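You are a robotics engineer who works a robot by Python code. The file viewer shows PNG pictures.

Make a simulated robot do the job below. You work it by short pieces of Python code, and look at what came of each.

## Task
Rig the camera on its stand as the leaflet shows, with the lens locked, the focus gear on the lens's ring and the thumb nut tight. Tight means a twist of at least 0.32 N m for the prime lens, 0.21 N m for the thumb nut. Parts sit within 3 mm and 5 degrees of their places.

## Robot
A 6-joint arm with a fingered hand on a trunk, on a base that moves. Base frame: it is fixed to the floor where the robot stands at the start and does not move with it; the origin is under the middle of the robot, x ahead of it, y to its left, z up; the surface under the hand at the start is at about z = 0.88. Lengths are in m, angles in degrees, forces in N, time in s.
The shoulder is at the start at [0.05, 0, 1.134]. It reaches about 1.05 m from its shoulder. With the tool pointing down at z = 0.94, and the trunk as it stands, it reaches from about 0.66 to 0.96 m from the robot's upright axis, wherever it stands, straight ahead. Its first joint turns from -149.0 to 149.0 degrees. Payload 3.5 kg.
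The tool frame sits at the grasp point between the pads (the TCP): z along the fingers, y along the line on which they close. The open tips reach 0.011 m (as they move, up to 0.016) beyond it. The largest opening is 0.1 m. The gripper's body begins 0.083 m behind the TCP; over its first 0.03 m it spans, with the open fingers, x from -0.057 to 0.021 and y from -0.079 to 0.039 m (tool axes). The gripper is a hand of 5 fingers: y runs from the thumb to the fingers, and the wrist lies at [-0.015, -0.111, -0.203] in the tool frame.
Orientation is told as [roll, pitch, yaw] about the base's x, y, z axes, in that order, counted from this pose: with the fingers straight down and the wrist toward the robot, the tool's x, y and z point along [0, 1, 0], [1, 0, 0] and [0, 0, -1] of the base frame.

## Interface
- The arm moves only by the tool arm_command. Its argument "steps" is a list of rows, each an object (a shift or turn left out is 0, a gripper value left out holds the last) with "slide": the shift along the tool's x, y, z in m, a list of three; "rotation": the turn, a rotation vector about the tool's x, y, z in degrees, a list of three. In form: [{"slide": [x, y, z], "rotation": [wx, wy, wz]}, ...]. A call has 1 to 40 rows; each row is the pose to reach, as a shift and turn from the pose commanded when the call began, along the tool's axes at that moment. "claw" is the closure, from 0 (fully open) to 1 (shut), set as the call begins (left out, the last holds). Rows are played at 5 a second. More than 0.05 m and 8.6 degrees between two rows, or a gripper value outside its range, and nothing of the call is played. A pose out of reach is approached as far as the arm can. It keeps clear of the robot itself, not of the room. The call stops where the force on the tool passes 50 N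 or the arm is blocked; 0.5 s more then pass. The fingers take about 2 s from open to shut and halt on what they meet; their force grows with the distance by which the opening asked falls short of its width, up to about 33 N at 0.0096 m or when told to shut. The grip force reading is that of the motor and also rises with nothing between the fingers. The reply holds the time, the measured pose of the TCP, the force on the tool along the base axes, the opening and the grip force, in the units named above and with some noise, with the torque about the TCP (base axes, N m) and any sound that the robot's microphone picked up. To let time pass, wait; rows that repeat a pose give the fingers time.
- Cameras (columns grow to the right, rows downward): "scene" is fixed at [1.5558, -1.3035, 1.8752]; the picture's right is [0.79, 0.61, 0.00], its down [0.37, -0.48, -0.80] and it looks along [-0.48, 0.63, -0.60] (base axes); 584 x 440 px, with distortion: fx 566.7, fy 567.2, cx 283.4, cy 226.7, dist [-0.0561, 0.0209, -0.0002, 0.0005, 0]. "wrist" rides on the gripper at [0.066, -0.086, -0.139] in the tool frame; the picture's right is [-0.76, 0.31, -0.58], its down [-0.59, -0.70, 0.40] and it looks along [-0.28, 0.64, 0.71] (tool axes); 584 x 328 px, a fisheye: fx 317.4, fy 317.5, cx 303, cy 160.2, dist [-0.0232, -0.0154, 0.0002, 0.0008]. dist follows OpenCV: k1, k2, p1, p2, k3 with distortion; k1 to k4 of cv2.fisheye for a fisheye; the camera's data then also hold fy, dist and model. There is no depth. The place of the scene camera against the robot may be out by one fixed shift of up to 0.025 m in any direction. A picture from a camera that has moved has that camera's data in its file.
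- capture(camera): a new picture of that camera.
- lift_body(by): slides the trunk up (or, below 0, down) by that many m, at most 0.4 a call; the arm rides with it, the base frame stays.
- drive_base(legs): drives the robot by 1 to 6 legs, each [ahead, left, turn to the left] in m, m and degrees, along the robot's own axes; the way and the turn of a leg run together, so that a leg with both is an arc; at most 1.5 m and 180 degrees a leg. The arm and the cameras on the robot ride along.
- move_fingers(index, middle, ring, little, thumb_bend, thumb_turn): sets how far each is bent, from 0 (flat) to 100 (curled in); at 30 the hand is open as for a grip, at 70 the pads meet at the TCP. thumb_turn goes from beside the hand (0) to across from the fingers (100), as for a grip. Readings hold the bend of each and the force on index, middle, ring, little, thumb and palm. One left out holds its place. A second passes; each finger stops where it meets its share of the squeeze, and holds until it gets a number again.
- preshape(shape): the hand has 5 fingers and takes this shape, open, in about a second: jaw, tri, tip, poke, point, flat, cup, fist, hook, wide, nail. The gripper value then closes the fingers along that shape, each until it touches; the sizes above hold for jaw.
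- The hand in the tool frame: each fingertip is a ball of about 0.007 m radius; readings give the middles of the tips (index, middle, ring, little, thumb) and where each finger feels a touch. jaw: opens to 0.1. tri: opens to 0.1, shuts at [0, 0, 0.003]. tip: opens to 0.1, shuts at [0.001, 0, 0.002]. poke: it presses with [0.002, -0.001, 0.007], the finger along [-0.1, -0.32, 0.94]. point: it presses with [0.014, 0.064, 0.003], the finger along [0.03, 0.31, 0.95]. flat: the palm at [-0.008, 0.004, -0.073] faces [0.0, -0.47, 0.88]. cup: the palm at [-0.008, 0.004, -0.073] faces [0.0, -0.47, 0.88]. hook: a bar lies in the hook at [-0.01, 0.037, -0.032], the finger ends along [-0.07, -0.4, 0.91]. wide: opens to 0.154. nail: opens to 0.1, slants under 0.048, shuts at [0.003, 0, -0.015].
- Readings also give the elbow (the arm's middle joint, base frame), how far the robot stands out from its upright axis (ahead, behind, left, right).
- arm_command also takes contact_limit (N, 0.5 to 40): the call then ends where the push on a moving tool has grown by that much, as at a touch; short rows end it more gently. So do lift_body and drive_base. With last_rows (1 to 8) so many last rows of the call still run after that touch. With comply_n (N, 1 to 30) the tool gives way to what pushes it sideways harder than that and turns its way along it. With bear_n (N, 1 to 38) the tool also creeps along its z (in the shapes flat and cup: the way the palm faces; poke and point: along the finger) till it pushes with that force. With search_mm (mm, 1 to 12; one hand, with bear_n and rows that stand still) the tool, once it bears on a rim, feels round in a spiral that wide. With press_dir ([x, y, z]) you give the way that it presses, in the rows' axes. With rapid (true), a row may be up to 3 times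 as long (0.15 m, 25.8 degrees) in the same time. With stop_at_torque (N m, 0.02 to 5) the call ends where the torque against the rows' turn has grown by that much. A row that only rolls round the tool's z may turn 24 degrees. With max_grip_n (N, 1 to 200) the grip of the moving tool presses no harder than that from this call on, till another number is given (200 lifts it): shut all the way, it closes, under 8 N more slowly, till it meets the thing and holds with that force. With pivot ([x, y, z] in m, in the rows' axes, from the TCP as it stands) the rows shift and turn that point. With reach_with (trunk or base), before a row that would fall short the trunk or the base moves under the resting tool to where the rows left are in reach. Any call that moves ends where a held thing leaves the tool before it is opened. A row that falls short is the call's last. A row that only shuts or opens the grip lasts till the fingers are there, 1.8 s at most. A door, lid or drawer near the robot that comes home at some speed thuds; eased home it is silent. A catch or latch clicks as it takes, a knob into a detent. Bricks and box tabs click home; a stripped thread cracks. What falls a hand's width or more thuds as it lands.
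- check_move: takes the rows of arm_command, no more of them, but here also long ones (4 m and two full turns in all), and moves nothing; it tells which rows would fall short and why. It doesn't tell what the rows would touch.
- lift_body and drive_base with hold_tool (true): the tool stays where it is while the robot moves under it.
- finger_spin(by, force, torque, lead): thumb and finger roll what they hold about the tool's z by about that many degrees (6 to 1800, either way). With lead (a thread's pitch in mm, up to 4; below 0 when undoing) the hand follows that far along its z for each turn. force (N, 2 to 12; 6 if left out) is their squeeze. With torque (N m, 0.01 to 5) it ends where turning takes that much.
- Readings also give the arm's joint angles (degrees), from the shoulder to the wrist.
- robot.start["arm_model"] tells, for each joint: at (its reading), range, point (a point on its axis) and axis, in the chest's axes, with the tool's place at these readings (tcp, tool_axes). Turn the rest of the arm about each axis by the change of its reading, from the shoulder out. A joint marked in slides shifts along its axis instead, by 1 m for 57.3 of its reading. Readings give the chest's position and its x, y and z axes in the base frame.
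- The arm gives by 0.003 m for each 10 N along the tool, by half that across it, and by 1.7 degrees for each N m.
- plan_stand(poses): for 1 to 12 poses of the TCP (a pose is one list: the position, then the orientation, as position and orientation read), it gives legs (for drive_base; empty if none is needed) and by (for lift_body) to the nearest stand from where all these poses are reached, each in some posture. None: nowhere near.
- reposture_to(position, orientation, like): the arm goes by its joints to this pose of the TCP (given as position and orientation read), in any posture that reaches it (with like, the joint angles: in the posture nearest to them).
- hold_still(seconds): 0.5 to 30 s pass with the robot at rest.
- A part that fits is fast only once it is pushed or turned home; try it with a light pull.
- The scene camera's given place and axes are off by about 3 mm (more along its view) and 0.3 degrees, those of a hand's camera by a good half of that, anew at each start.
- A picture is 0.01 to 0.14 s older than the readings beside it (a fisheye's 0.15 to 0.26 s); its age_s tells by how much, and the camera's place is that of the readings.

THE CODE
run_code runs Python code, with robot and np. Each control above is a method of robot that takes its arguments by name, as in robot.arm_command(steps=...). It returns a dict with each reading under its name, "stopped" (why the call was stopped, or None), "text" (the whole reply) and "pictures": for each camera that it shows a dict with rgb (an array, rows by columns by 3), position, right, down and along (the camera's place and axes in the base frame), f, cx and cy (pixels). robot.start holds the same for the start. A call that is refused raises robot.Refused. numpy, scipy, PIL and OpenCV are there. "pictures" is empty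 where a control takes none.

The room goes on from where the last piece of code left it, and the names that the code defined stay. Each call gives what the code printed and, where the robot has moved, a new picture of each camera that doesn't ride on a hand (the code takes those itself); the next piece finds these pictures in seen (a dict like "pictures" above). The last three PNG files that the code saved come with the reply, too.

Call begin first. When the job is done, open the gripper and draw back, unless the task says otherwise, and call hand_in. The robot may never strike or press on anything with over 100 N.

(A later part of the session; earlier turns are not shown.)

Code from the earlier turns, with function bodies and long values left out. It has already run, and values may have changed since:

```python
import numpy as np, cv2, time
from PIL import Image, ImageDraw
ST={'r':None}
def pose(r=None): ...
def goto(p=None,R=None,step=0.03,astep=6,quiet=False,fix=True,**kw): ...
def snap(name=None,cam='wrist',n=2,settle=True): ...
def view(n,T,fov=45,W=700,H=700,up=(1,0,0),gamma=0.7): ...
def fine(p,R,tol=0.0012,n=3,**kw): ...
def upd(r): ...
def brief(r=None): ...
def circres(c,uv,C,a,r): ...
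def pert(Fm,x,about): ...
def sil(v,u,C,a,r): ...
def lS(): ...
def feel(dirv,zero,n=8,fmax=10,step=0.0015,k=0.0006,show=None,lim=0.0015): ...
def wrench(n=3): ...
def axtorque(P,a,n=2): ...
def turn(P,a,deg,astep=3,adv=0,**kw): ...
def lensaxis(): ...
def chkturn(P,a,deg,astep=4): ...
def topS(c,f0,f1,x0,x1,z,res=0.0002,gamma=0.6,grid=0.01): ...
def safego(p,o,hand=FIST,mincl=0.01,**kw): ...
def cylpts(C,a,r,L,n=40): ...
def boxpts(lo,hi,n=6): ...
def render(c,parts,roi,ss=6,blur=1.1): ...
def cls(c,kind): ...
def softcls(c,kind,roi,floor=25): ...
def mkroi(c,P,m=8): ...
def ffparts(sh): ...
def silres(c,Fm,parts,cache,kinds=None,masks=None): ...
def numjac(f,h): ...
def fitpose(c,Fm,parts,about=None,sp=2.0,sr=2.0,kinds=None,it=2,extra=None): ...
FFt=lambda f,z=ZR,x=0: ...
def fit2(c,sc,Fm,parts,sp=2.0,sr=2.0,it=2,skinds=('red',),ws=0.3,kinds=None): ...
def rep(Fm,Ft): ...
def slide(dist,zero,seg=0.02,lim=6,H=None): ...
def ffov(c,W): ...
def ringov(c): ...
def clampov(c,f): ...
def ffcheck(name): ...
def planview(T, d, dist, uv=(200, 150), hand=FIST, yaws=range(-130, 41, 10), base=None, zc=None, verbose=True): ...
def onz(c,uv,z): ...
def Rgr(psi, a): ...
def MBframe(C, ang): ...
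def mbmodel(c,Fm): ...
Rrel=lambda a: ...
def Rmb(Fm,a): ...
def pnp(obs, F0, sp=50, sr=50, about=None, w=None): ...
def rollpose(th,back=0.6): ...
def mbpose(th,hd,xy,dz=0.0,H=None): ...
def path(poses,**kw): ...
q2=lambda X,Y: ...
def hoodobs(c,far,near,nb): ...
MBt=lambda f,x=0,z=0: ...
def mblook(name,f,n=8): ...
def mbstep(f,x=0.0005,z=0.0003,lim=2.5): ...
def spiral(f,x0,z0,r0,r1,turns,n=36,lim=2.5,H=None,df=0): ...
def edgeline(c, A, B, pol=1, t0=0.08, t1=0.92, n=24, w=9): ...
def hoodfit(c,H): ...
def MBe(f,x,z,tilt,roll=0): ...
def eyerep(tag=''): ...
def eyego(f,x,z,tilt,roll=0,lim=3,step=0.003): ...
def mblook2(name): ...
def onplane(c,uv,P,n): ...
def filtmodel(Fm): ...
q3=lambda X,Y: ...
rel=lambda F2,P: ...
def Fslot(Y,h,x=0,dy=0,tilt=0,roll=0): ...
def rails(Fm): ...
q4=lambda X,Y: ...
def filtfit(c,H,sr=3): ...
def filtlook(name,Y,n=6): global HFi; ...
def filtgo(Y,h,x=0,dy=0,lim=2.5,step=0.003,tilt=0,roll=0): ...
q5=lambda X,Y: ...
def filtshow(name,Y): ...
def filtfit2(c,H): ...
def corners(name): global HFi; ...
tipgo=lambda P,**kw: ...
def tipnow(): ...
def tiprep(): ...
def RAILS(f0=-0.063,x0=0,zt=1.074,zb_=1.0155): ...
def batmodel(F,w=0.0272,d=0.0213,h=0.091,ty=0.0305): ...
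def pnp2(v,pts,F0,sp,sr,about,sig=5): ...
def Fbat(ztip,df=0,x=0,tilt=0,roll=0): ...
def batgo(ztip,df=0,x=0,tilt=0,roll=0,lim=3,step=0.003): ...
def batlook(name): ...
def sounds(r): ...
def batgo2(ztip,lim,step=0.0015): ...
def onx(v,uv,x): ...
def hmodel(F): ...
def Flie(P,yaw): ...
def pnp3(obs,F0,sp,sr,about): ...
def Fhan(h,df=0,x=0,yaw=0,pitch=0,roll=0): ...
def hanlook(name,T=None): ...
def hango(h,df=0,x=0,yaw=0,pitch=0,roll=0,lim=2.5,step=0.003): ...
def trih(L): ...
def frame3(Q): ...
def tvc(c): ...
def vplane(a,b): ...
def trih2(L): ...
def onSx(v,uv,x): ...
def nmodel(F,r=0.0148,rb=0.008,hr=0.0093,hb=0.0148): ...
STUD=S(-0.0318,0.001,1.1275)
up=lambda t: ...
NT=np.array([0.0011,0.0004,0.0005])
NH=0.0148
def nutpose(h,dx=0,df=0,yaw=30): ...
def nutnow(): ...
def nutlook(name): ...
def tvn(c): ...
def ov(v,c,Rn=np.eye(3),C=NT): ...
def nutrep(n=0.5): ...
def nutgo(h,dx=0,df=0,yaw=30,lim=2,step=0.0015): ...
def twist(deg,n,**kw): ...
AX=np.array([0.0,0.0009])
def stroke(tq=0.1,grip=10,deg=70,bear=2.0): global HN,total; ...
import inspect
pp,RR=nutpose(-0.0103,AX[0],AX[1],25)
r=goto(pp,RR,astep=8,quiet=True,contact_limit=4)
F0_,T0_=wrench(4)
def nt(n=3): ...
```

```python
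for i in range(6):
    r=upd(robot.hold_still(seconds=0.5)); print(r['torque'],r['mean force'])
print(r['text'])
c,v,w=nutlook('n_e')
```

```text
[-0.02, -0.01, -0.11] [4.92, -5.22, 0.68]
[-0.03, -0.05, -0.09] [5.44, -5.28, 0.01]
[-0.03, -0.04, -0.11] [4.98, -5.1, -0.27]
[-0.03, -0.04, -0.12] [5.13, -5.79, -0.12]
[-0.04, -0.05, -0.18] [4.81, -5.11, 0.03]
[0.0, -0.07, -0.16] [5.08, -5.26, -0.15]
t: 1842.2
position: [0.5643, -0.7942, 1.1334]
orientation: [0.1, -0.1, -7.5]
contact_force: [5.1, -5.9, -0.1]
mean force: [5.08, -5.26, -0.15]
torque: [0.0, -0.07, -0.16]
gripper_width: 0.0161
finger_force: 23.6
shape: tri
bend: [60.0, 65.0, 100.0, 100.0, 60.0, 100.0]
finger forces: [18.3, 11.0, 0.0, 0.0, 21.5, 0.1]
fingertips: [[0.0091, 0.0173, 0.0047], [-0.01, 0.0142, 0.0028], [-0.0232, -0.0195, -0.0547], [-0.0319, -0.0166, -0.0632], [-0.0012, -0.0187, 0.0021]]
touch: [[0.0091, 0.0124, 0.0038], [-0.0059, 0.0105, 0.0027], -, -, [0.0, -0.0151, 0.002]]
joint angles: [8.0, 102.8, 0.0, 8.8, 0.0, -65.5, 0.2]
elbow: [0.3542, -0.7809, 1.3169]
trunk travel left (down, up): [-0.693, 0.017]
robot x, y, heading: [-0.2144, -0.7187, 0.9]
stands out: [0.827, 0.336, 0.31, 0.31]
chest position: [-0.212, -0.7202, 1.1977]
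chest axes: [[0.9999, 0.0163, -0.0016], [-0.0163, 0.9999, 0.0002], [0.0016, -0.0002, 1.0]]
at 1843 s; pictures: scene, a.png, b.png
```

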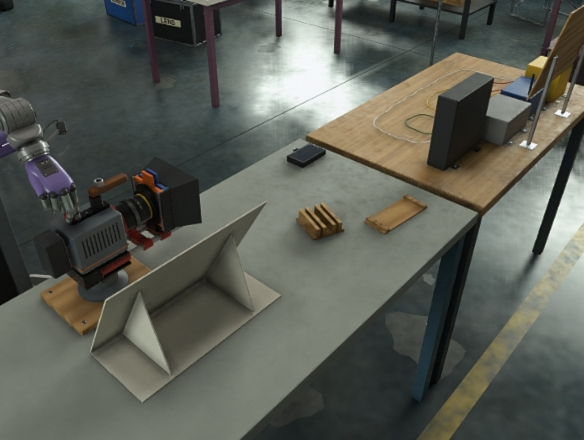

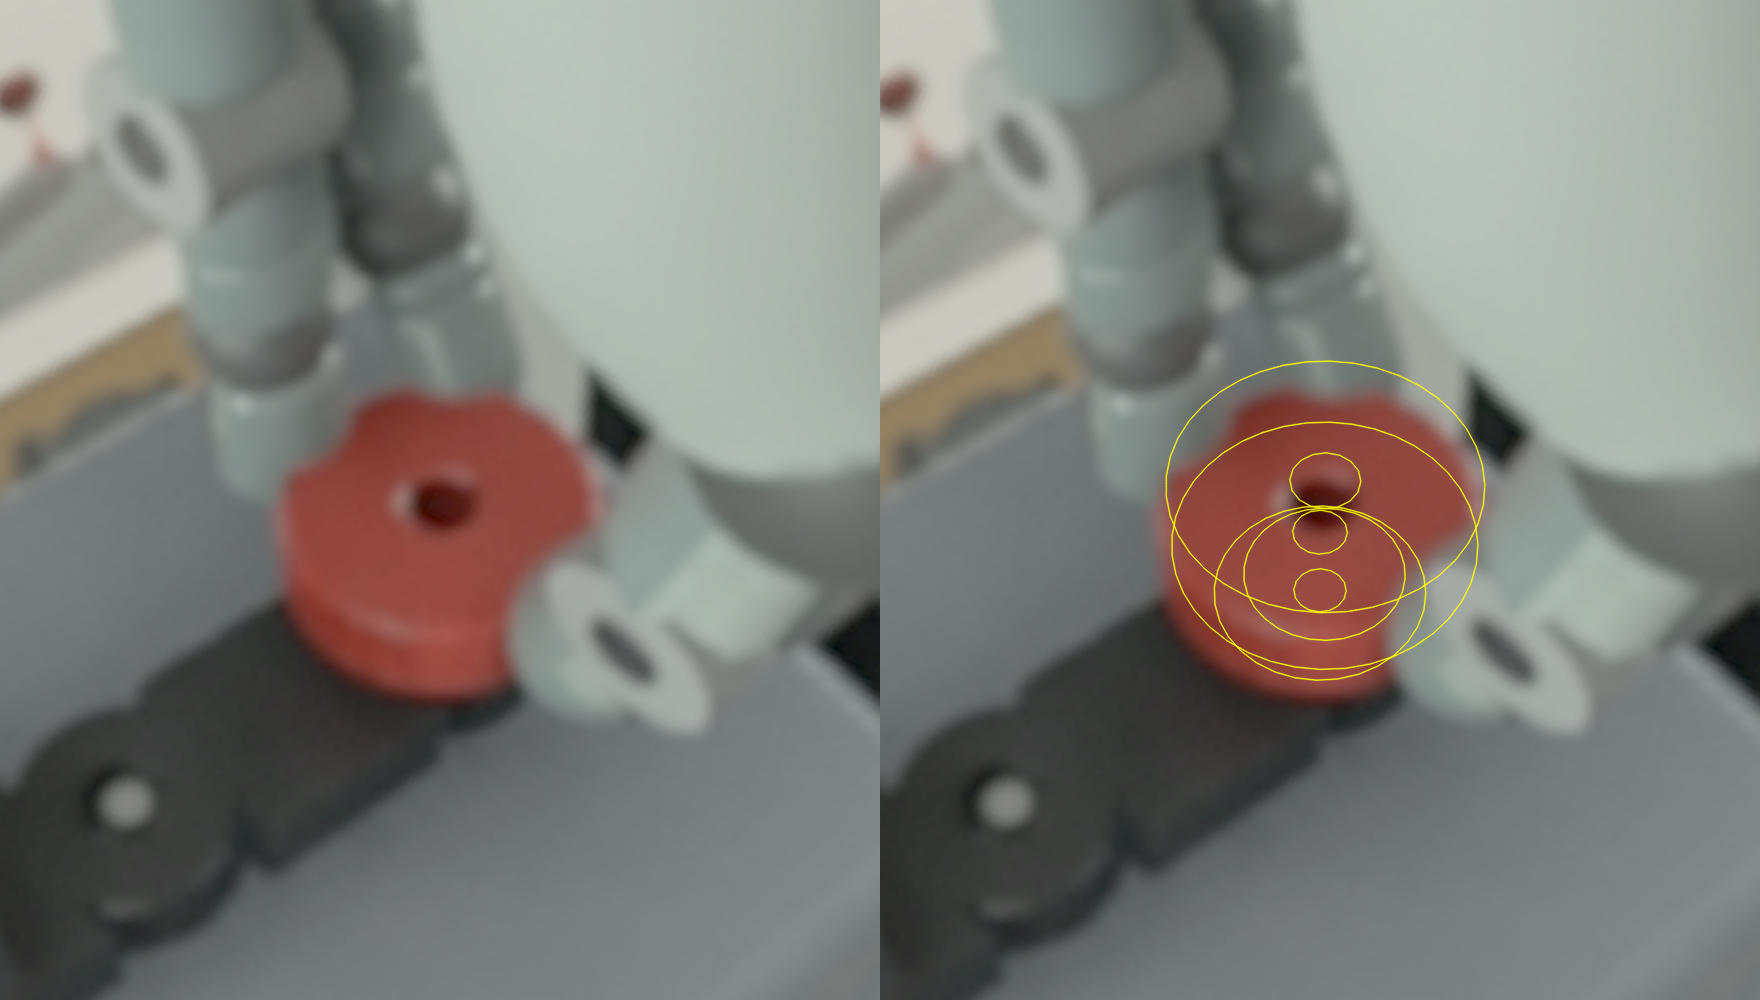

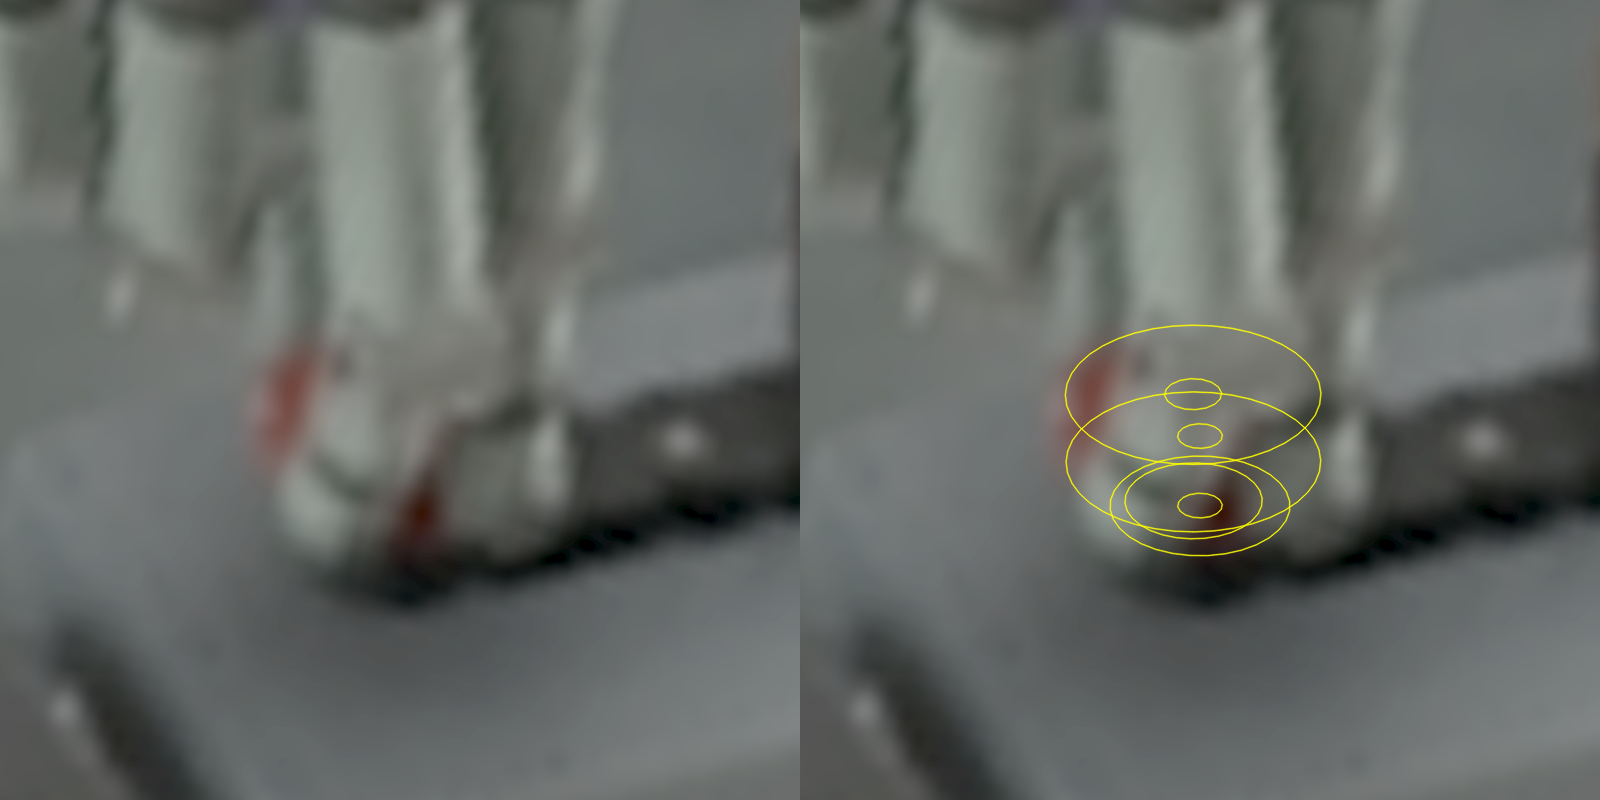

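```python
def tw(r):
    p,R=pose(); F=np.array(r['contact_force']); T=np.array(r['torque'])
    return (T+np.cross(p-STUD,F))[2]
for i in range(5):
    r=twist(6,3,stop_at_torque=0.45); print('end of move',round(tw(r),3),r['fingertips'][0],r['fingertips'][1],r['fingertips'][4],r.get('sound')); t=nt(2)
    if t>0.29: break
brief()
```

```text
end of move -0.083 [0.0103, 0.0163, 0.0043] [-0.0084, 0.0142, 0.0043] [-0.0025, -0.0195, 0.0021] None
yaw -13.0 twist -0.021 F [ 3.2 -3.1 -0.1] w 
end of move 0.178 [0.0075, 0.0168, 0.0044] [-0.0088, 0.0147, 0.0038] [-0.0025, -0.0188, 0.0028] None
yaw -19.0 twist 0.065 F [ 2.2 -5.5  0.2] w 
end of move 0.098 [0.0116, 0.0161, 0.0042] [-0.0074, 0.0134, 0.0041] [-0.0015, -0.019, 0.0021] None
yaw -24.5 twist 0.196 F [ 1.5 -7.   0.2] w 
end of move 0.232 [0.0116, 0.0161, 0.0042] [-0.0074, 0.0134, 0.0041] [0.0003, -0.0199, 0.0034] None
yaw -30.6 twist 0.235 F [-2.2 -8.2  0. ] w 
end of move 0.236 [0.0116, 0.0161, 0.0042] [-0.0074, 0.0134, 0.0041] [0.0013, -0.0193, 0.0031] None
yaw -36.5 twist 0.238 F [ 0.3 -7.7  1.2] w 
t 1852.7 p [0.5623, -0.795, 1.1337] o [-0.2, 0.0, -36.5] F [0.29, -7.76, 1.4] T [-0.02, -0.02, 0.21] w 0.0124 ff 23.9
at 1853 s; pictures: scene
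```

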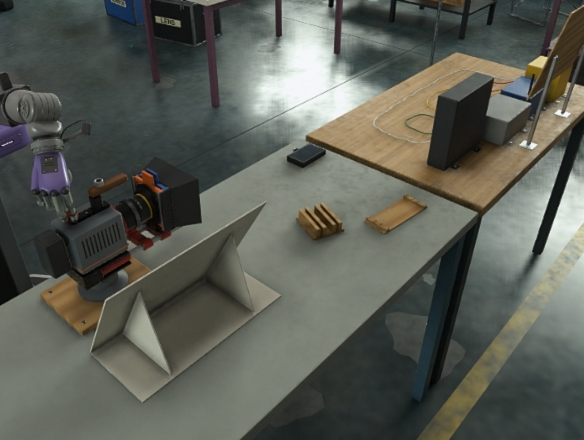

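```python
upd(robot.arm_command(steps=[{}]*2,claw=1-0.041/0.1))
pp,RR=nutpose(-0.0108,AX[0],AX[1],25); r=goto(pp,RR,astep=8,quiet=True,contact_limit=4); print(r['stopped'])
F0_,T0_=wrench(4); print('zero',F0_.round(2),T0_.round(3))
upd(robot.arm_command(steps=[{}]*3,claw=1.0,max_grip_n=24))
nt(2)
for i in range(10):
    r=twist(5,2,stop_at_torque=0.45); print('end of move',round(tw(r),3),r['gripper_width'],r['finger forces'],r.get('sound'),end=' | '); t=nt(2)
    if t>0.31: break
brief()
```

```text
None
zero [-0.05 -0.06 -0.03] [-0.002 -0.015  0.008]
yaw 23.5 twist -0.04 F [-0.6  0.8  0. ] w 
end of move 0.006 0.0193 [7.1, 7.6, 0.0, 0.0, 15.9, 0.0] None | yaw 18.9 twist 0.011 F [-1.4  0.2  0. ] w 
end of move 0.11 0.0198 [9.5, 7.0, 0.1, 0.0, 17.7, 0.0] None | yaw 14.2 twist 0.09 F [-2.4  0.6  0.1] w 
end of move 0.268 0.0188 [14.0, 11.7, 0.0, 0.0, 23.0, 0.1] None | yaw 9.0 twist 0.212 F [-1.7  0.3  0.1] w 
end of move 0.266 0.0185 [13.7, 11.0, 0.0, 0.0, 23.8, 0.0] None | yaw 4.4 twist 0.284 F [-2.9 -1.1  0.3] w 
end of move -0.021 0.0155 [9.7, 9.3, 0.0, 0.0, 10.9, 0.0] None | yaw -1.1 twist 0.032 F [15.9  6.4  0.3] w 
end of move -0.052 0.0 [0.1, 17.9, 0.0, 0.1, 0.0, 0.0] None | yaw -5.9 twist 0.017 F [18.6  2.   2.9] w 
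end of move 0.042 0.0 [0.1, 17.7, 0.1, 0.0, 0.1, 0.1] None | yaw -11.1 twist 0.033 F [21.3  1.9  2.8] w 
end of move 0.1 0.0 [0.1, 16.6, 0.0, 0.1, 0.1, 0.0] None | yaw -15.8 twist 0.072 F [18.2  2.2  2.9] w 
end of move 0.095 0.0 [0.1, 17.9, 0.1, 0.0, 0.1, 0.0] None | yaw -20.8 twist 0.054 F [19.7  0.9  4.3] w 
end of move 0.1 0.0 [0.0, 17.9, 0.1, 0.1, 0.0, 0.0] None | yaw -25.8 twist 0.097 F [21.1  1.9  2.2] w 
t 1880.3 p [0.571, -0.7873, 1.1327] o [0.6, -0.4, -25.8] F [21.04, 1.82, 2.21] T [-0.01, -0.15, 0.21] w 0.0 ff 24.0
at 1880 s; pictures: scene
```

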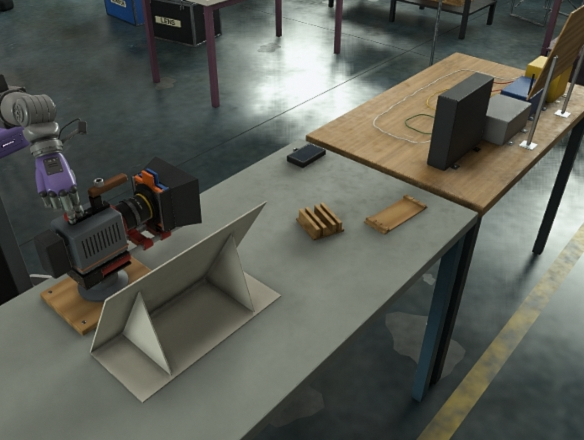

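```python
c0=snap('n_f0',n=3)
upd(robot.arm_command(steps=[{}]*3,claw=1-0.05/0.1)); brief(); print(ST['r']['fingertips'],ST['r']['finger forces'])
c1=snap('n_f1',n=3)
T=STUD+[0,0,0.005]
Image.fromarray(np.hstack([view(c_,T,fov=34,W=880,H=900,up=(0,0,1),gamma=0.55)['rgb'] for c_ in (c0,c1)])).save('a.png')
```

```text
t 1883.1 p [0.5744, -0.7874, 1.1336] o [0.7, -0.6, -25.7] F [4.03, -0.38, -0.47] T [0.0, -0.04, -0.02] w 0.0511 ff 0.1 
[[0.0094, 0.0325, 0.0042], [-0.0081, 0.0319, 0.0041], [-0.0241, -0.0171, -0.0402], [-0.0333, -0.0162, -0.049], [-0.0004, -0.0333, 0.0033]] [0.0, 0.0, 0.0, 0.1, 0.0, 0.0]
at 1884 s; pictures: scene, a.png
```

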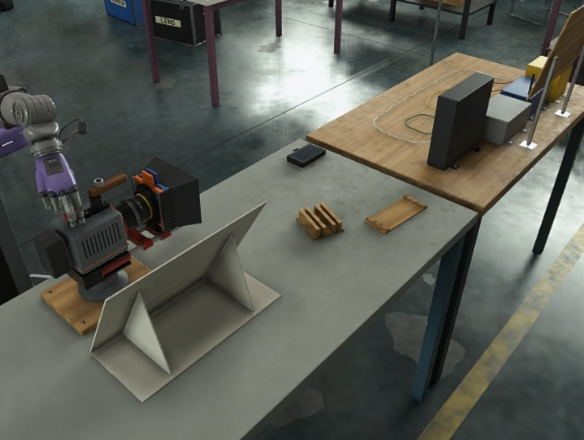

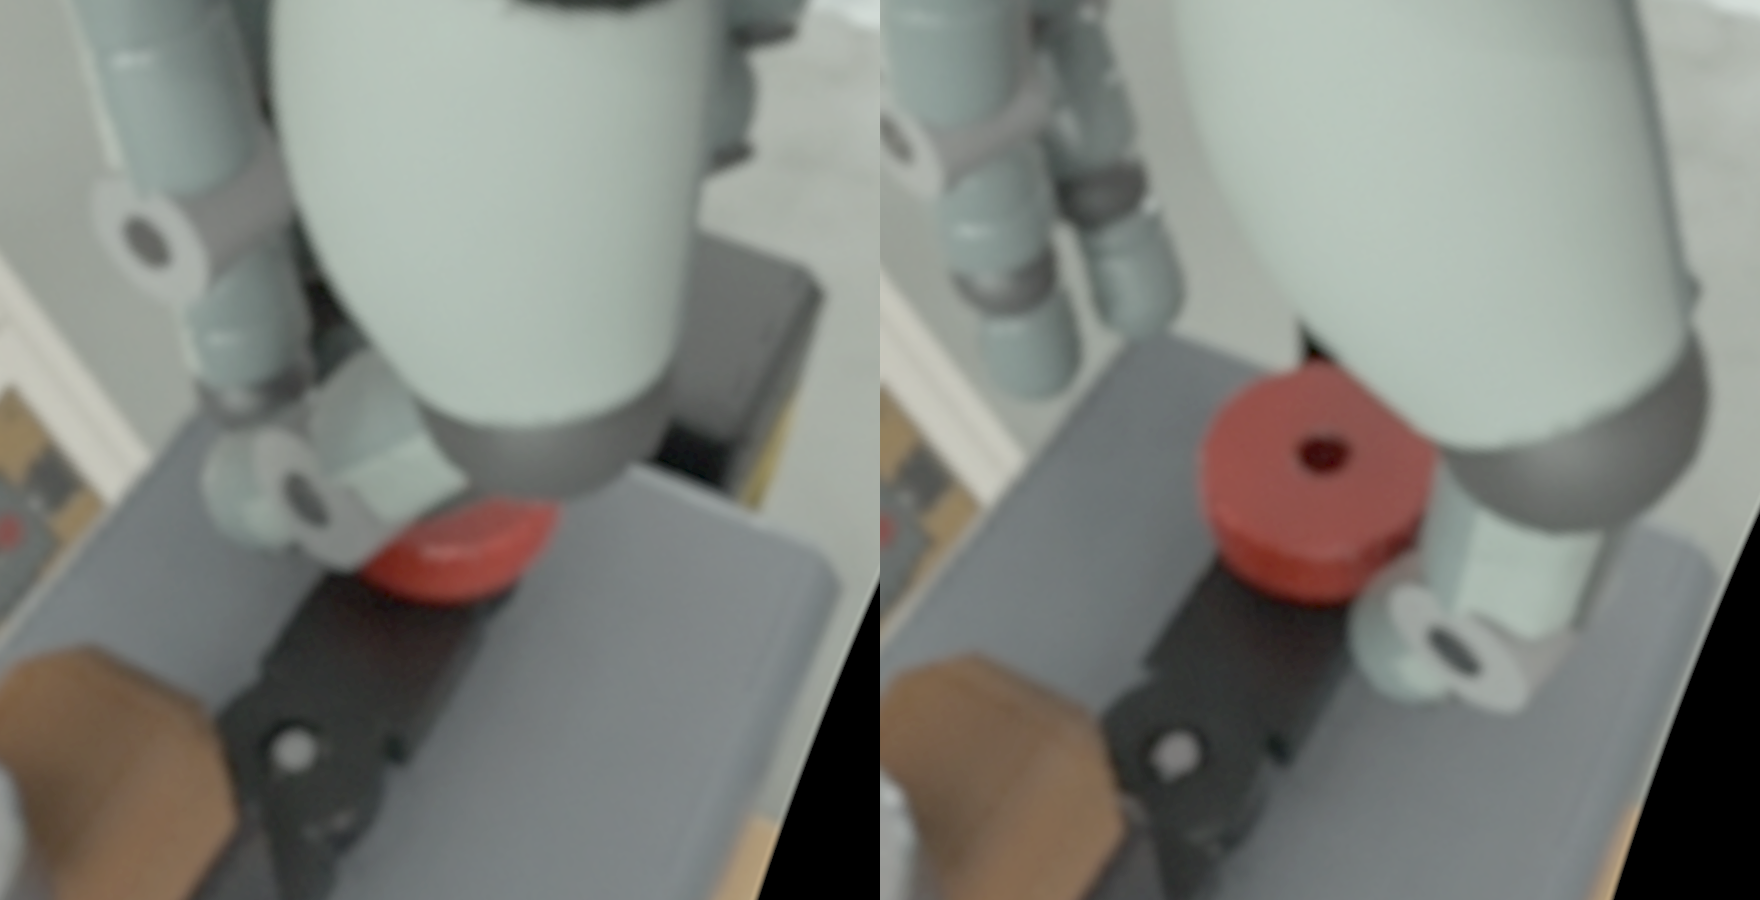

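```python
upd(robot.arm_command(steps=[{}]*2,claw=1-0.056/0.1))
pp,RR=nutpose(-0.0108,AX[0],AX[1],-25); r=goto(pp,RR,step=0.004,astep=8,quiet=True,contact_limit=6); print(r['stopped'])
upd(robot.arm_command(steps=[{}]*2,claw=1-0.042/0.1))
pp,RR=nutpose(-0.0108,AX[0],AX[1],20); r=goto(pp,RR,astep=8,quiet=True,contact_limit=4); print(r['stopped'])
F0_,T0_=wrench(4); print('zero',F0_.round(2),T0_.round(3))
r=upd(robot.arm_command(steps=[{}]*4,claw=1.0,max_grip_n=26)); nt(2); print(r['touch'],r['finger forces'],r['fingertips'])
c,v,w=nutlook('n_g')
```

```text
None
None
zero [-0.21 -0.05 -0.06] [-0.01   0.015  0.015]
yaw 19.7 twist -0.048 F [ 1.5 -2.4  0.2] w 
[[0.0074, 0.0152, 0.004], [-0.0062, 0.0119, 0.0033], None, None, [0.0012, -0.0134, 0.0018]] [11.5, 8.9, 0.0, 0.1, 18.9, 0.0] [[0.0081, 0.0189, 0.0043], [-0.0085, 0.0157, 0.0036], [-0.023, -0.0203, -0.0517], [-0.0312, -0.0175, -0.0611], [-0.0008, -0.0183, 0.0018]]
at 1895 s; pictures: scene, a.png, b.png
```

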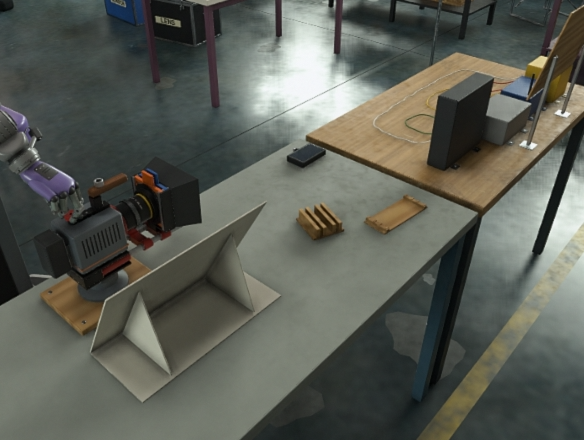

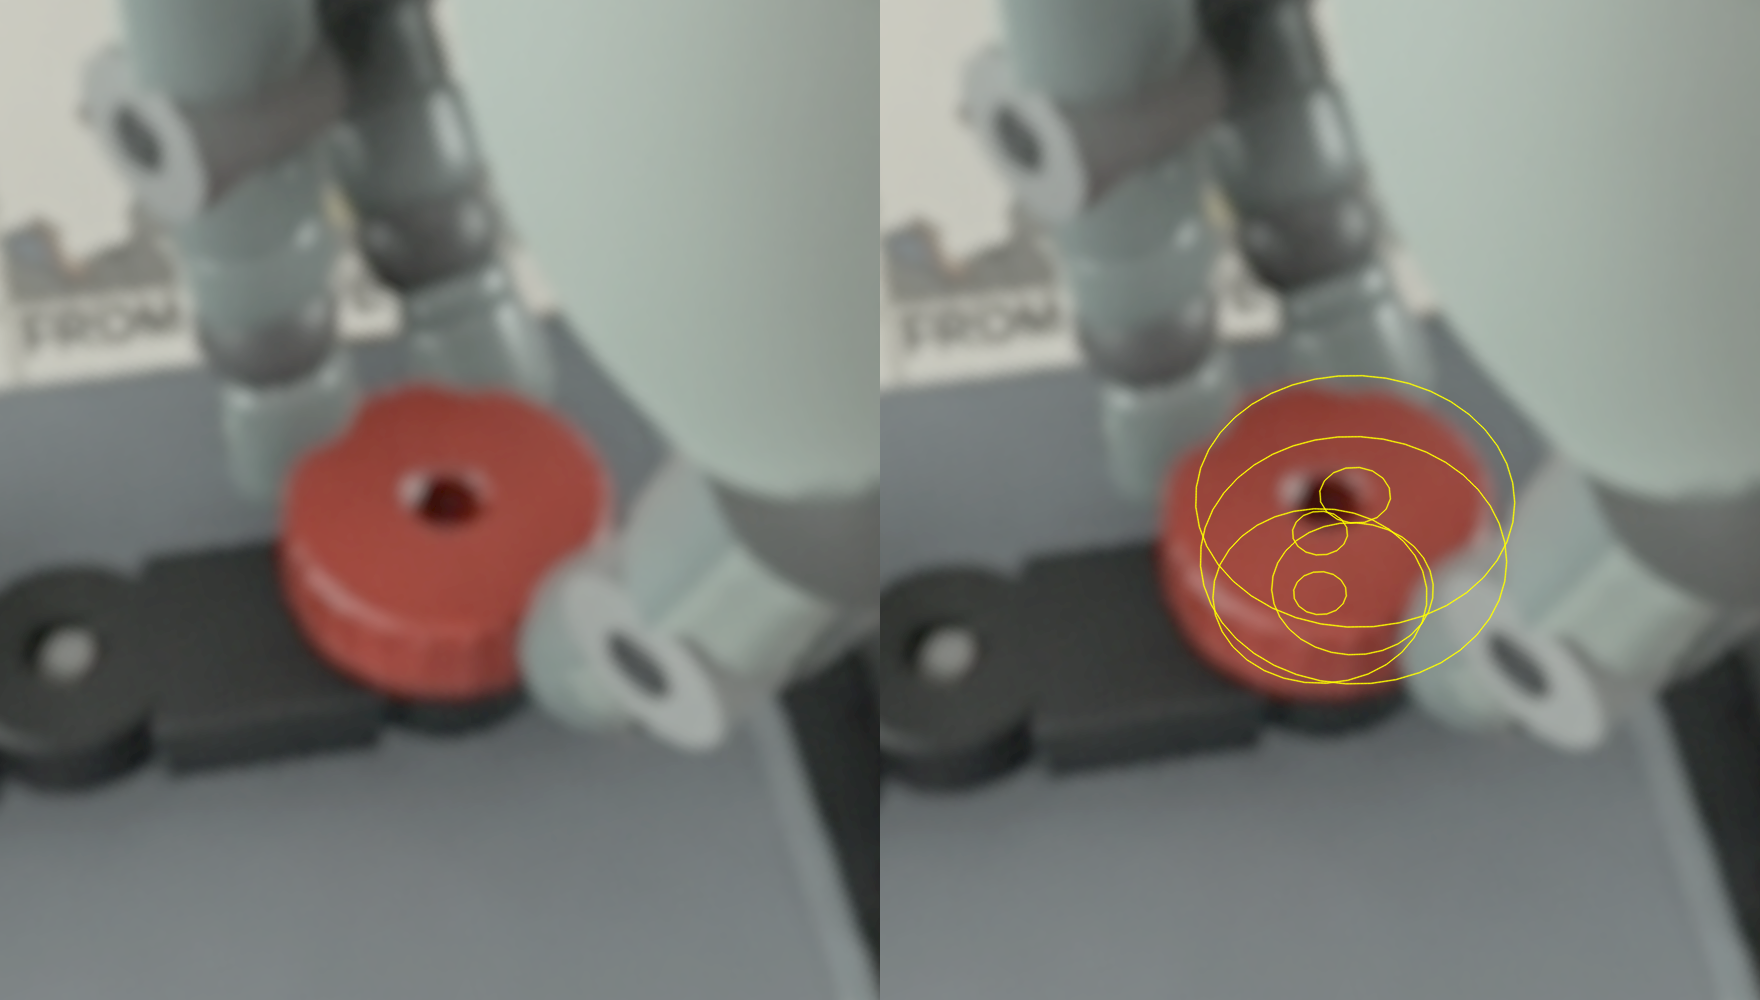

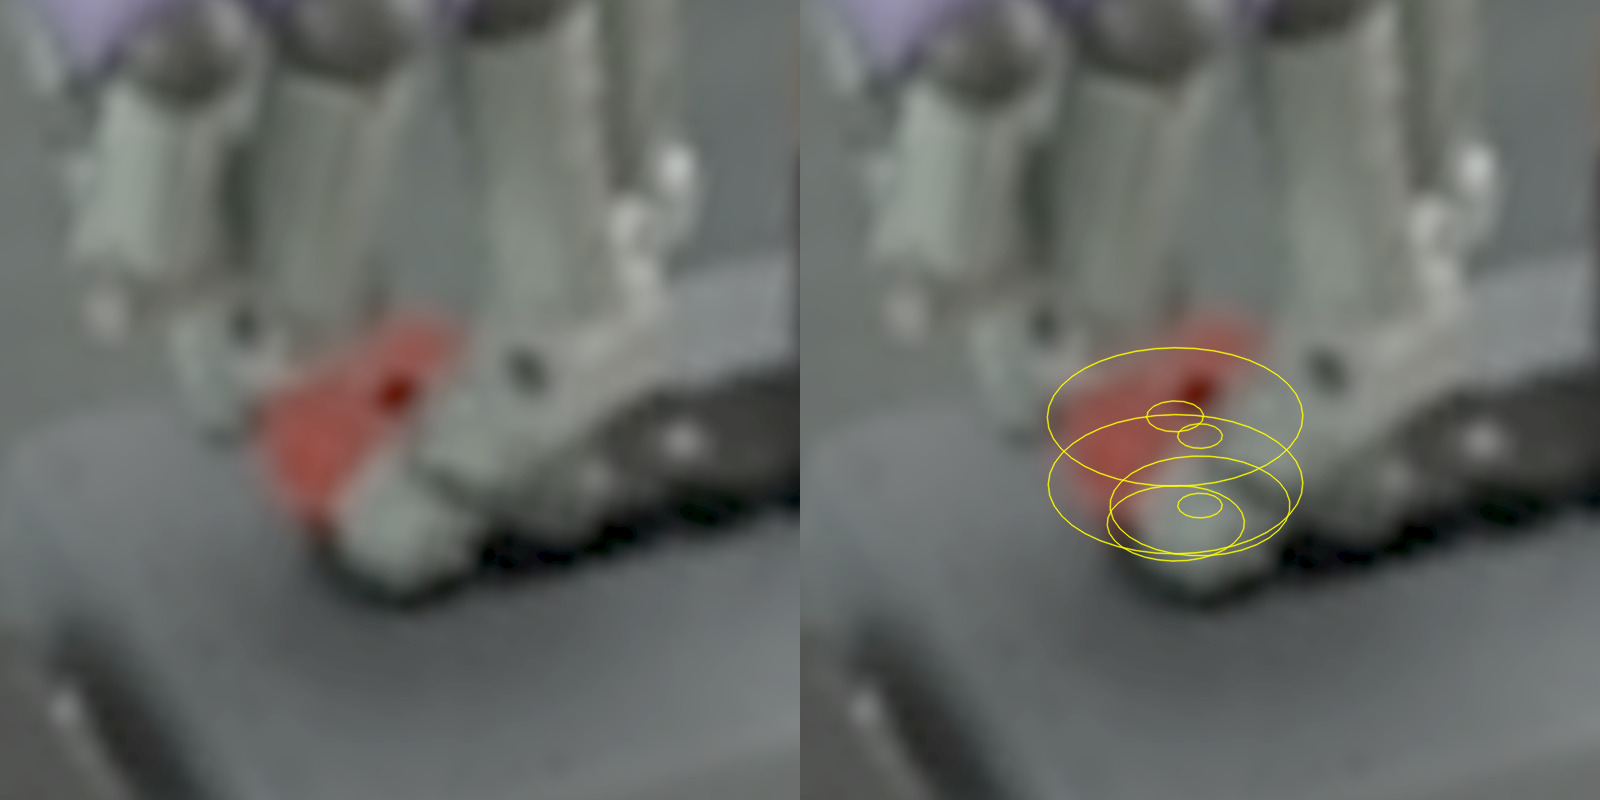

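```python
for i in range(9):
    r=twist(4,2,stop_at_torque=0.45); t1=tw(r); print('end of move',round(t1,3),r['gripper_width'],r['finger forces'],r.get('sound'),end=' | '); t=nt(1)
    Fl=np.linalg.norm(ST['r']['mean force'][:2])
    if min(t,t1)>0.315 or Fl>9: break
upd(robot.arm_command(steps=[{}]*3,claw=1-0.05/0.1)); brief()
```

```text
end of move 0.084 0.0171 [14.9, 14.1, 0.0, 0.0, 23.8, 0.0] None | yaw 16.2 twist 0.118 F [ 1.9 -3.4 -0.3] w 
end of move 0.189 0.017 [15.4, 12.7, 0.1, 0.0, 24.2, 0.0] None | yaw 12.3 twist 0.176 F [ 1.  -2.5  0.2] w 
end of move 0.265 0.0169 [16.3, 12.7, 0.0, 0.0, 25.3, 0.1] None | yaw 8.6 twist 0.281 F [ 0.9 -3.   0. ] w 
end of move 0.276 0.0165 [16.4, 13.4, 0.0, 0.0, 26.5, 0.0] None | yaw 4.4 twist 0.25 F [ 1.1 -5.   0.3] w 
end of move 0.217 0.0165 [13.4, 10.4, 0.0, 0.1, 25.6, 0.1] None | yaw 0.6 twist 0.232 F [ 2.2 -8.   0.5] w 
end of move 0.225 0.0159 [14.8, 8.9, 0.0, 0.1, 23.9, 0.0] None | yaw -3.6 twist 0.205 F [  1.3 -11.5   0.7] w 
t 1904.7 p [0.5634, -0.7966, 1.1309] o [-0.1, -0.2, -3.6] F [0.06, -2.89, -0.17] T [0.0, -0.03, -0.03] w 0.0513 ff 0.1
at 1905 s; pictures: scene
```

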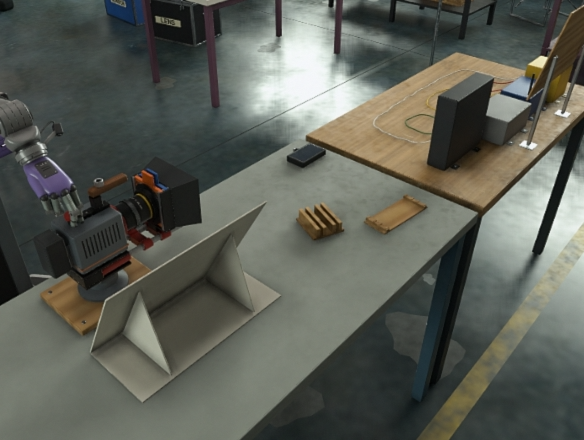

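```python
upd(robot.arm_command(steps=[{}]*2,claw=1-0.044/0.1))
pp,RR=nutpose(-0.0108,AX[0],AX[1]-0.001,15); r=goto(pp,RR,astep=8,quiet=True,contact_limit=4); print(r['stopped'])
F0_,T0_=wrench(4); print('zero',F0_.round(2),T0_.round(3))
r=upd(robot.arm_command(steps=[{}]*4,claw=1.0,max_grip_n=33)); nt(1); print(r['touch'],r['finger forces'])
best=0
for i in range(8):
    r=twist(4,1,stop_at_torque=0.45); t1=tw(r); print('end of move',round(t1,3),r['gripper_width'],r['finger forces'],r.get('sound'),end=' | '); t=nt(1)
    Fl=np.linalg.norm(ST['r']['mean force'][:2]); m=(t+t1)/2
    if m>0.33 or Fl>9 or (best>0.25 and m<best-0.02): break
    best=max(best,m)
upd(robot.arm_command(steps=[{}]*3,claw=1-0.05/0.1)); brief()
```

```text
None
zero [ 0.04 -0.03 -0.11] [ 0.    -0.002  0.002]
yaw 14.9 twist 0.183 F [-3.1  6.3  0.4] w 
[[0.0116, 0.0068, -0.0002], [-0.0091, 0.0131, 0.0039], None, None, [-0.001, -0.0145, 0.0018]] [10.5, 19.3, 0.1, 0.0, 26.9, 0.1]
end of move 0.21 0.0159 [23.4, 19.5, 0.1, 0.0, 29.8, 0.0] None | yaw 11.5 twist 0.179 F [-4.4  9.8  0.5] w 
t 1916.1 p [0.5645, -0.7849, 1.1325] o [0.4, -0.1, 11.9] F [-0.15, -0.63, 0.0] T [-0.03, -0.02, 0.02] w 0.0512 ff 0.0
at 1916 s; pictures: scene
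```

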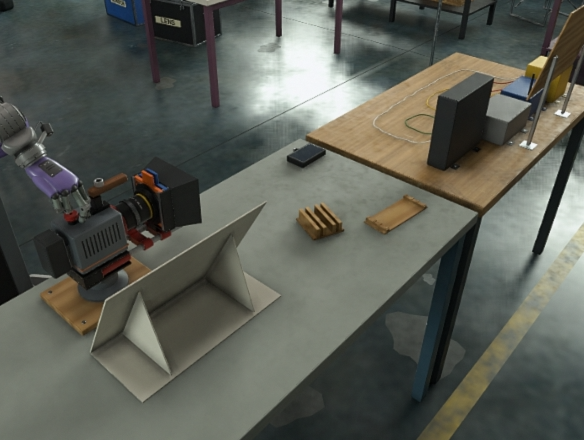

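```python
upd(robot.arm_command(steps=[{}]*2,claw=1-0.044/0.1))
pp,RR=nutpose(-0.0108,AX[0],AX[1],20); r=goto(pp,RR,astep=8,quiet=True,contact_limit=4); print(r['stopped']); nutrep()
F0_,T0_=wrench(3); print('zero',F0_.round(2),T0_.round(3))
r=upd(robot.arm_command(steps=[{}]*4,claw=1.0,max_grip_n=27)); nt(1); print(r['touch'],r['finger forces'])
best=0
for i in range(8):
    r=twist(4,1,stop_at_torque=0.45); t1=tw(r); print('end of move',round(t1,3),r['gripper_width'],r['finger forces'],r.get('sound'),end=' | '); t=nt(1)
    Fl=np.linalg.norm(ST['r']['mean force'][:2]); m=(t+t1)/2
    if m>0.31 or Fl>11 or (best>0.25 and m<best): break
    best=max(best,m)
upd(robot.arm_command(steps=[{}]*3,claw=1-0.05/0.1)); brief()
```

```text
None
bottom vs stud tip (f,x,z) mm [ -4.4  -0.7 -13.4] F(f,x,z) [0.07 0.   0.44] Tz 0.0 yaw 18.6
zero [ 0.13  0.01 -0.22] [0.    0.01  0.003]
yaw 18.5 twist 0.008 F [ 0.  -2.1  0.3] w 
[[0.0082, 0.0151, 0.0039], [-0.0059, 0.0101, 0.0035], None, None, [0.0008, -0.0119, 0.0012]] [9.5, 8.6, 0.0, 0.0, 16.2, 0.1]
end of move -0.009 0.0171 [12.7, 9.5, 0.1, 0.1, 23.0, 0.1] None | yaw 15.0 twist 0.07 F [-1.4 -1.6 -0.2] w 
end of move 0.157 0.0163 [15.6, 13.1, 0.0, 0.0, 24.3, 0.1] None | yaw 11.0 twist 0.097 F [ 0.1 -1.2  0.4] w 
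end of move 0.147 0.0165 [13.1, 10.9, 0.0, 0.1, 24.1, 0.1] None | yaw 6.9 twist 0.069 F [ 0.  -5.6  0.3] w 
end of move 0.078 0.0156 [13.4, 6.9, 0.1, 0.0, 23.8, 0.0] None | yaw 3.0 twist 0.075 F [-2.6 -9.   0.2] w 
end of move 0.102 0.0157 [14.4, 5.8, 0.0, 0.1, 24.6, 0.1] None | yaw -0.9 twist 0.093 F [-3.8 -7.8  0. ] w 
end of move 0.083 0.0157 [14.2, 5.0, 0.0, 0.0, 24.7, 0.0] None | yaw -4.8 twist 0.068 F [-4.5 -7.2  0.4] w 
end of move 0.159 0.0156 [15.3, 2.7, 0.0, 0.0, 25.1, 0.0] None | yaw -9.0 twist 0.067 F [-6.6 -9.7  0.2] w 
t 1932.9 p [0.563, -0.801, 1.1292] o [-0.3, -0.2, -9.0] F [-1.65, -2.86, -0.4] T [-0.03, -0.04, 0.0] w 0.0516 ff 0.0
at 1933 s; pictures: scene
```

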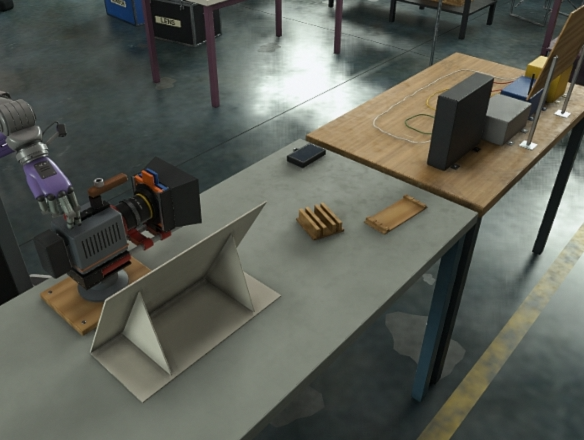

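```python
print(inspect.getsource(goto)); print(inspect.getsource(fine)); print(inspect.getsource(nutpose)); print(NT,NH)
pp,RR=nutpose(-0.0108,AX[0],AX[1],-9); r=goto(pp,RR,step=0.004,astep=8,quiet=True,contact_limit=5); print(r['stopped']); nutrep()
upd(robot.arm_command(steps=[{}]*2,claw=1-0.044/0.1))
pp,RR=nutpose(-0.0108,AX[0],AX[1],20); r=goto(pp,RR,astep=8,quiet=True,contact_limit=4); print(r['stopped']); nutrep()
r=goto(pp,RR,astep=8,quiet=True); nutrep()
```

```text
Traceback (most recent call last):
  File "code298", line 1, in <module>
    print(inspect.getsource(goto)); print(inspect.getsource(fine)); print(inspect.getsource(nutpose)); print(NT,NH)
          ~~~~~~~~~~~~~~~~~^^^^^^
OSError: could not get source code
at 1933 s; pictures: none, as the robot has not moved
```

```python
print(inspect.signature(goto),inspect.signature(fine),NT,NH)
pp,RR=nutpose(-0.0108,AX[0],AX[1],-9); r=goto(pp,RR,step=0.004,astep=8,quiet=True,contact_limit=5); print(r['stopped']); nutrep()
upd(robot.arm_command(steps=[{}]*2,claw=1-0.044/0.1))
pp,RR=nutpose(-0.0108,AX[0],AX[1],20); r=goto(pp,RR,astep=8,quiet=True,contact_limit=4); print(r['stopped']); nutrep()
r=goto(pp,RR,astep=8,quiet=True); nutrep()
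```

```text
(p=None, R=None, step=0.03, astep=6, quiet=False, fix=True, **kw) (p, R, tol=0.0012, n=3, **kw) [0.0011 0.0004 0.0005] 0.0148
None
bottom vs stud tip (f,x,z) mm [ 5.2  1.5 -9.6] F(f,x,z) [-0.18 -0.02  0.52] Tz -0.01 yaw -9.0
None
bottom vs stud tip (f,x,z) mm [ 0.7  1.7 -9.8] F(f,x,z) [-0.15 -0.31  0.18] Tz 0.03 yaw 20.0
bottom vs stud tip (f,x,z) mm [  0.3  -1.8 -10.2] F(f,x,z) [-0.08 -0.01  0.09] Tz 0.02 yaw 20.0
at 1938 s; pictures: scene
```

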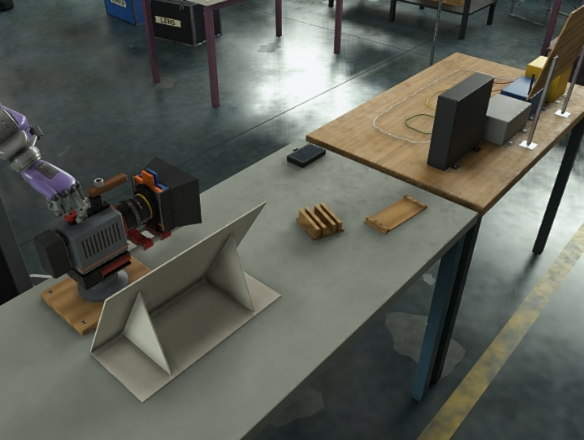

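```python
pp,RR=nutpose(-0.0108,0,-0.0007,20); fine(pp,RR,tol=0.0008,n=5); nutrep()
F0_,T0_=wrench(3); print('zero',F0_.round(2),T0_.round(3))
r=upd(robot.arm_command(steps=[{}]*4,claw=1.0,max_grip_n=26)); nt(2); print(r['touch'],r['finger forces'])
best=0
for i in range(8):
    r=twist(4,2,stop_at_torque=0.45); t1=tw(r); print('end of move',round(t1,3),r['gripper_width'],r['finger forces'],r.get('sound'),end=' | '); t=nt(1)
    Fl=np.linalg.norm(ST['r']['mean force'][:2]); m=(t+t1)/2
    if m>0.31 or Fl>11 or (best>0.25 and m<best): break
    best=max(best,m)
upd(robot.arm_command(steps=[{}]*3,claw=1-0.05/0.1)); brief()
```

```text
t 1941.0 p [0.5666, -0.7939, 1.133] o [0.1, -0.2, 19.9] F [0.0, 0.3, 0.6] T [0.02, 0.01, 0.0] w 0.0415 ff 0.0 
bottom vs stud tip (f,x,z) mm [-0.5  1.9 -9.8] F(f,x,z) [ 0.12 -0.12  0.47] Tz -0.01 yaw 19.9
zero [-0.04  0.05  0.09] [0.017 0.013 0.02 ]
yaw 19.7 twist -0.11 F [ 0.3 -3.7  0. ] w 
[[0.0091, 0.0141, 0.0035], [-0.005, 0.0113, 0.0038], None, None, [0.001, -0.0138, 0.0031]] [14.0, 12.3, 0.0, 0.0, 24.4, 0.0]
end of move -0.051 0.016 [12.9, 12.7, 0.0, 0.0, 25.4, 0.0] None | yaw 16.0 twist -0.019 F [-0.2 -5.3 -0.5] w 
end of move 0.14 0.0154 [15.2, 12.5, 0.0, 0.0, 25.5, 0.1] None | yaw 12.3 twist 0.152 F [ 0.2 -1.8  0.1] w 
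end of move 0.229 0.0154 [16.2, 9.3, 0.0, 0.0, 26.0, 0.0] None | yaw 8.3 twist 0.257 F [-0.6 -1.4  0.2] w 
end of move 0.208 0.0151 [15.5, 6.9, 0.1, 0.1, 26.8, 0.0] None | yaw 4.1 twist 0.16 F [-3.8 -7.8 -0.2] w 
end of move 0.122 0.0154 [14.9, 5.0, 0.0, 0.0, 25.7, 0.1] None | yaw 0.1 twist 0.151 F [ -2.9 -10.1   0. ] w 
end of move 0.059 0.0142 [15.8, 3.2, 0.0, 0.0, 24.7, 0.0] None | yaw -4.2 twist 0.085 F [ -3.1 -14.4   0.3] w 
t 1956.0 p [0.5643, -0.7982, 1.1334] o [0.0, -0.1, -4.2] F [-1.27, -3.15, 0.29] T [0.0, 0.0, -0.01] w 0.0522 ff 0.0
at 1956 s; pictures: scene
```

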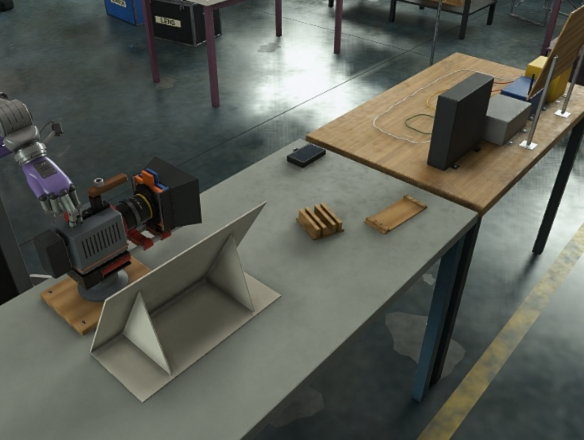

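```python
upd(robot.arm_command(steps=[{}]*2,claw=1-0.046/0.1))
pp,RR=nutpose(-0.0108,0,0.0003,-4); goto(pp,RR,step=0.004,quiet=True)
pp,RR=nutpose(-0.0108,0,0.0003,20); goto(pp,RR,astep=8,quiet=True,contact_limit=4); fine(pp,RR,tol=0.0008,n=5); nutrep()
F0_,T0_=wrench(3); print('zero',F0_.round(2),T0_.round(3))
r=upd(robot.arm_command(steps=[{}]*3,claw=1.0,max_grip_n=22)); print(r['touch'],r['finger forces'],round(tw(r),3))
best=0
for i,g in enumerate([22,25,29,33,33,33,33]):
    r=twist(4,1,stop_at_torque=0.45,max_grip_n=g,claw=1.0); t1=tw(r); print('end of move',round(t1,3),r['gripper_width'],r['finger forces'],r['contact_force'],r.get('sound'))
    Fl=np.linalg.norm(r['contact_force'][:2])
    if t1>0.33 or Fl>11 or (best>0.25 and t1<best-0.02): break
    best=max(best,t1)
nt(1)
upd(robot.arm_command(steps=[{}]*3,claw=1-0.05/0.1)); brief()
```

```text
t 1962.1 p [0.5637, -0.793, 1.1322] o [0.5, -0.1, 19.9] F [0.7, 0.5, 0.4] T [0.02, 0.0, 0.02] w 0.045 ff 0.0 
bottom vs stud tip (f,x,z) mm [  0.1  -0.8 -10.5] F(f,x,z) [-0.19 -0.05  0.13] Tz -0.02 yaw 19.9
zero [ 0.15 -0.09  0.01] [0.013 0.017 0.007]
[[0.0071, 0.0125, 0.0035], [-0.007, 0.0123, 0.0054], None, None, [0.0, -0.0153, 0.0029]] [11.8, 12.9, 0.0, 0.1, 21.2, 0.0] 0.023
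end of move 0.145 0.0175 [11.7, 12.9, 0.0, 0.0, 21.6, 0.0] [1.7, 2.0, -0.1] None
end of move 0.073 0.0137 [17.2, 17.5, 0.0, 0.0, 25.3, 0.0] [6.5, -0.4, 0.3] None
end of move 0.259 0.0143 [16.0, 16.3, 0.0, 0.1, 29.0, 0.0] [3.7, 0.3, -0.2] None
end of move 0.202 0.0092 [20.2, 15.9, 0.0, 0.1, 31.1, 0.0] [2.0, -5.5, -0.1] None
yaw 4.2 twist 0.274 F [ 2.3 -5.1  0.3] w 
t 1972.1 p [0.5649, -0.7931, 1.1326] o [-0.2, -0.3, 4.7] F [0.5, -1.02, 0.17] T [-0.03, -0.03, -0.04] w 0.0508 ff 0.1
at 1972 s; pictures: scene
```

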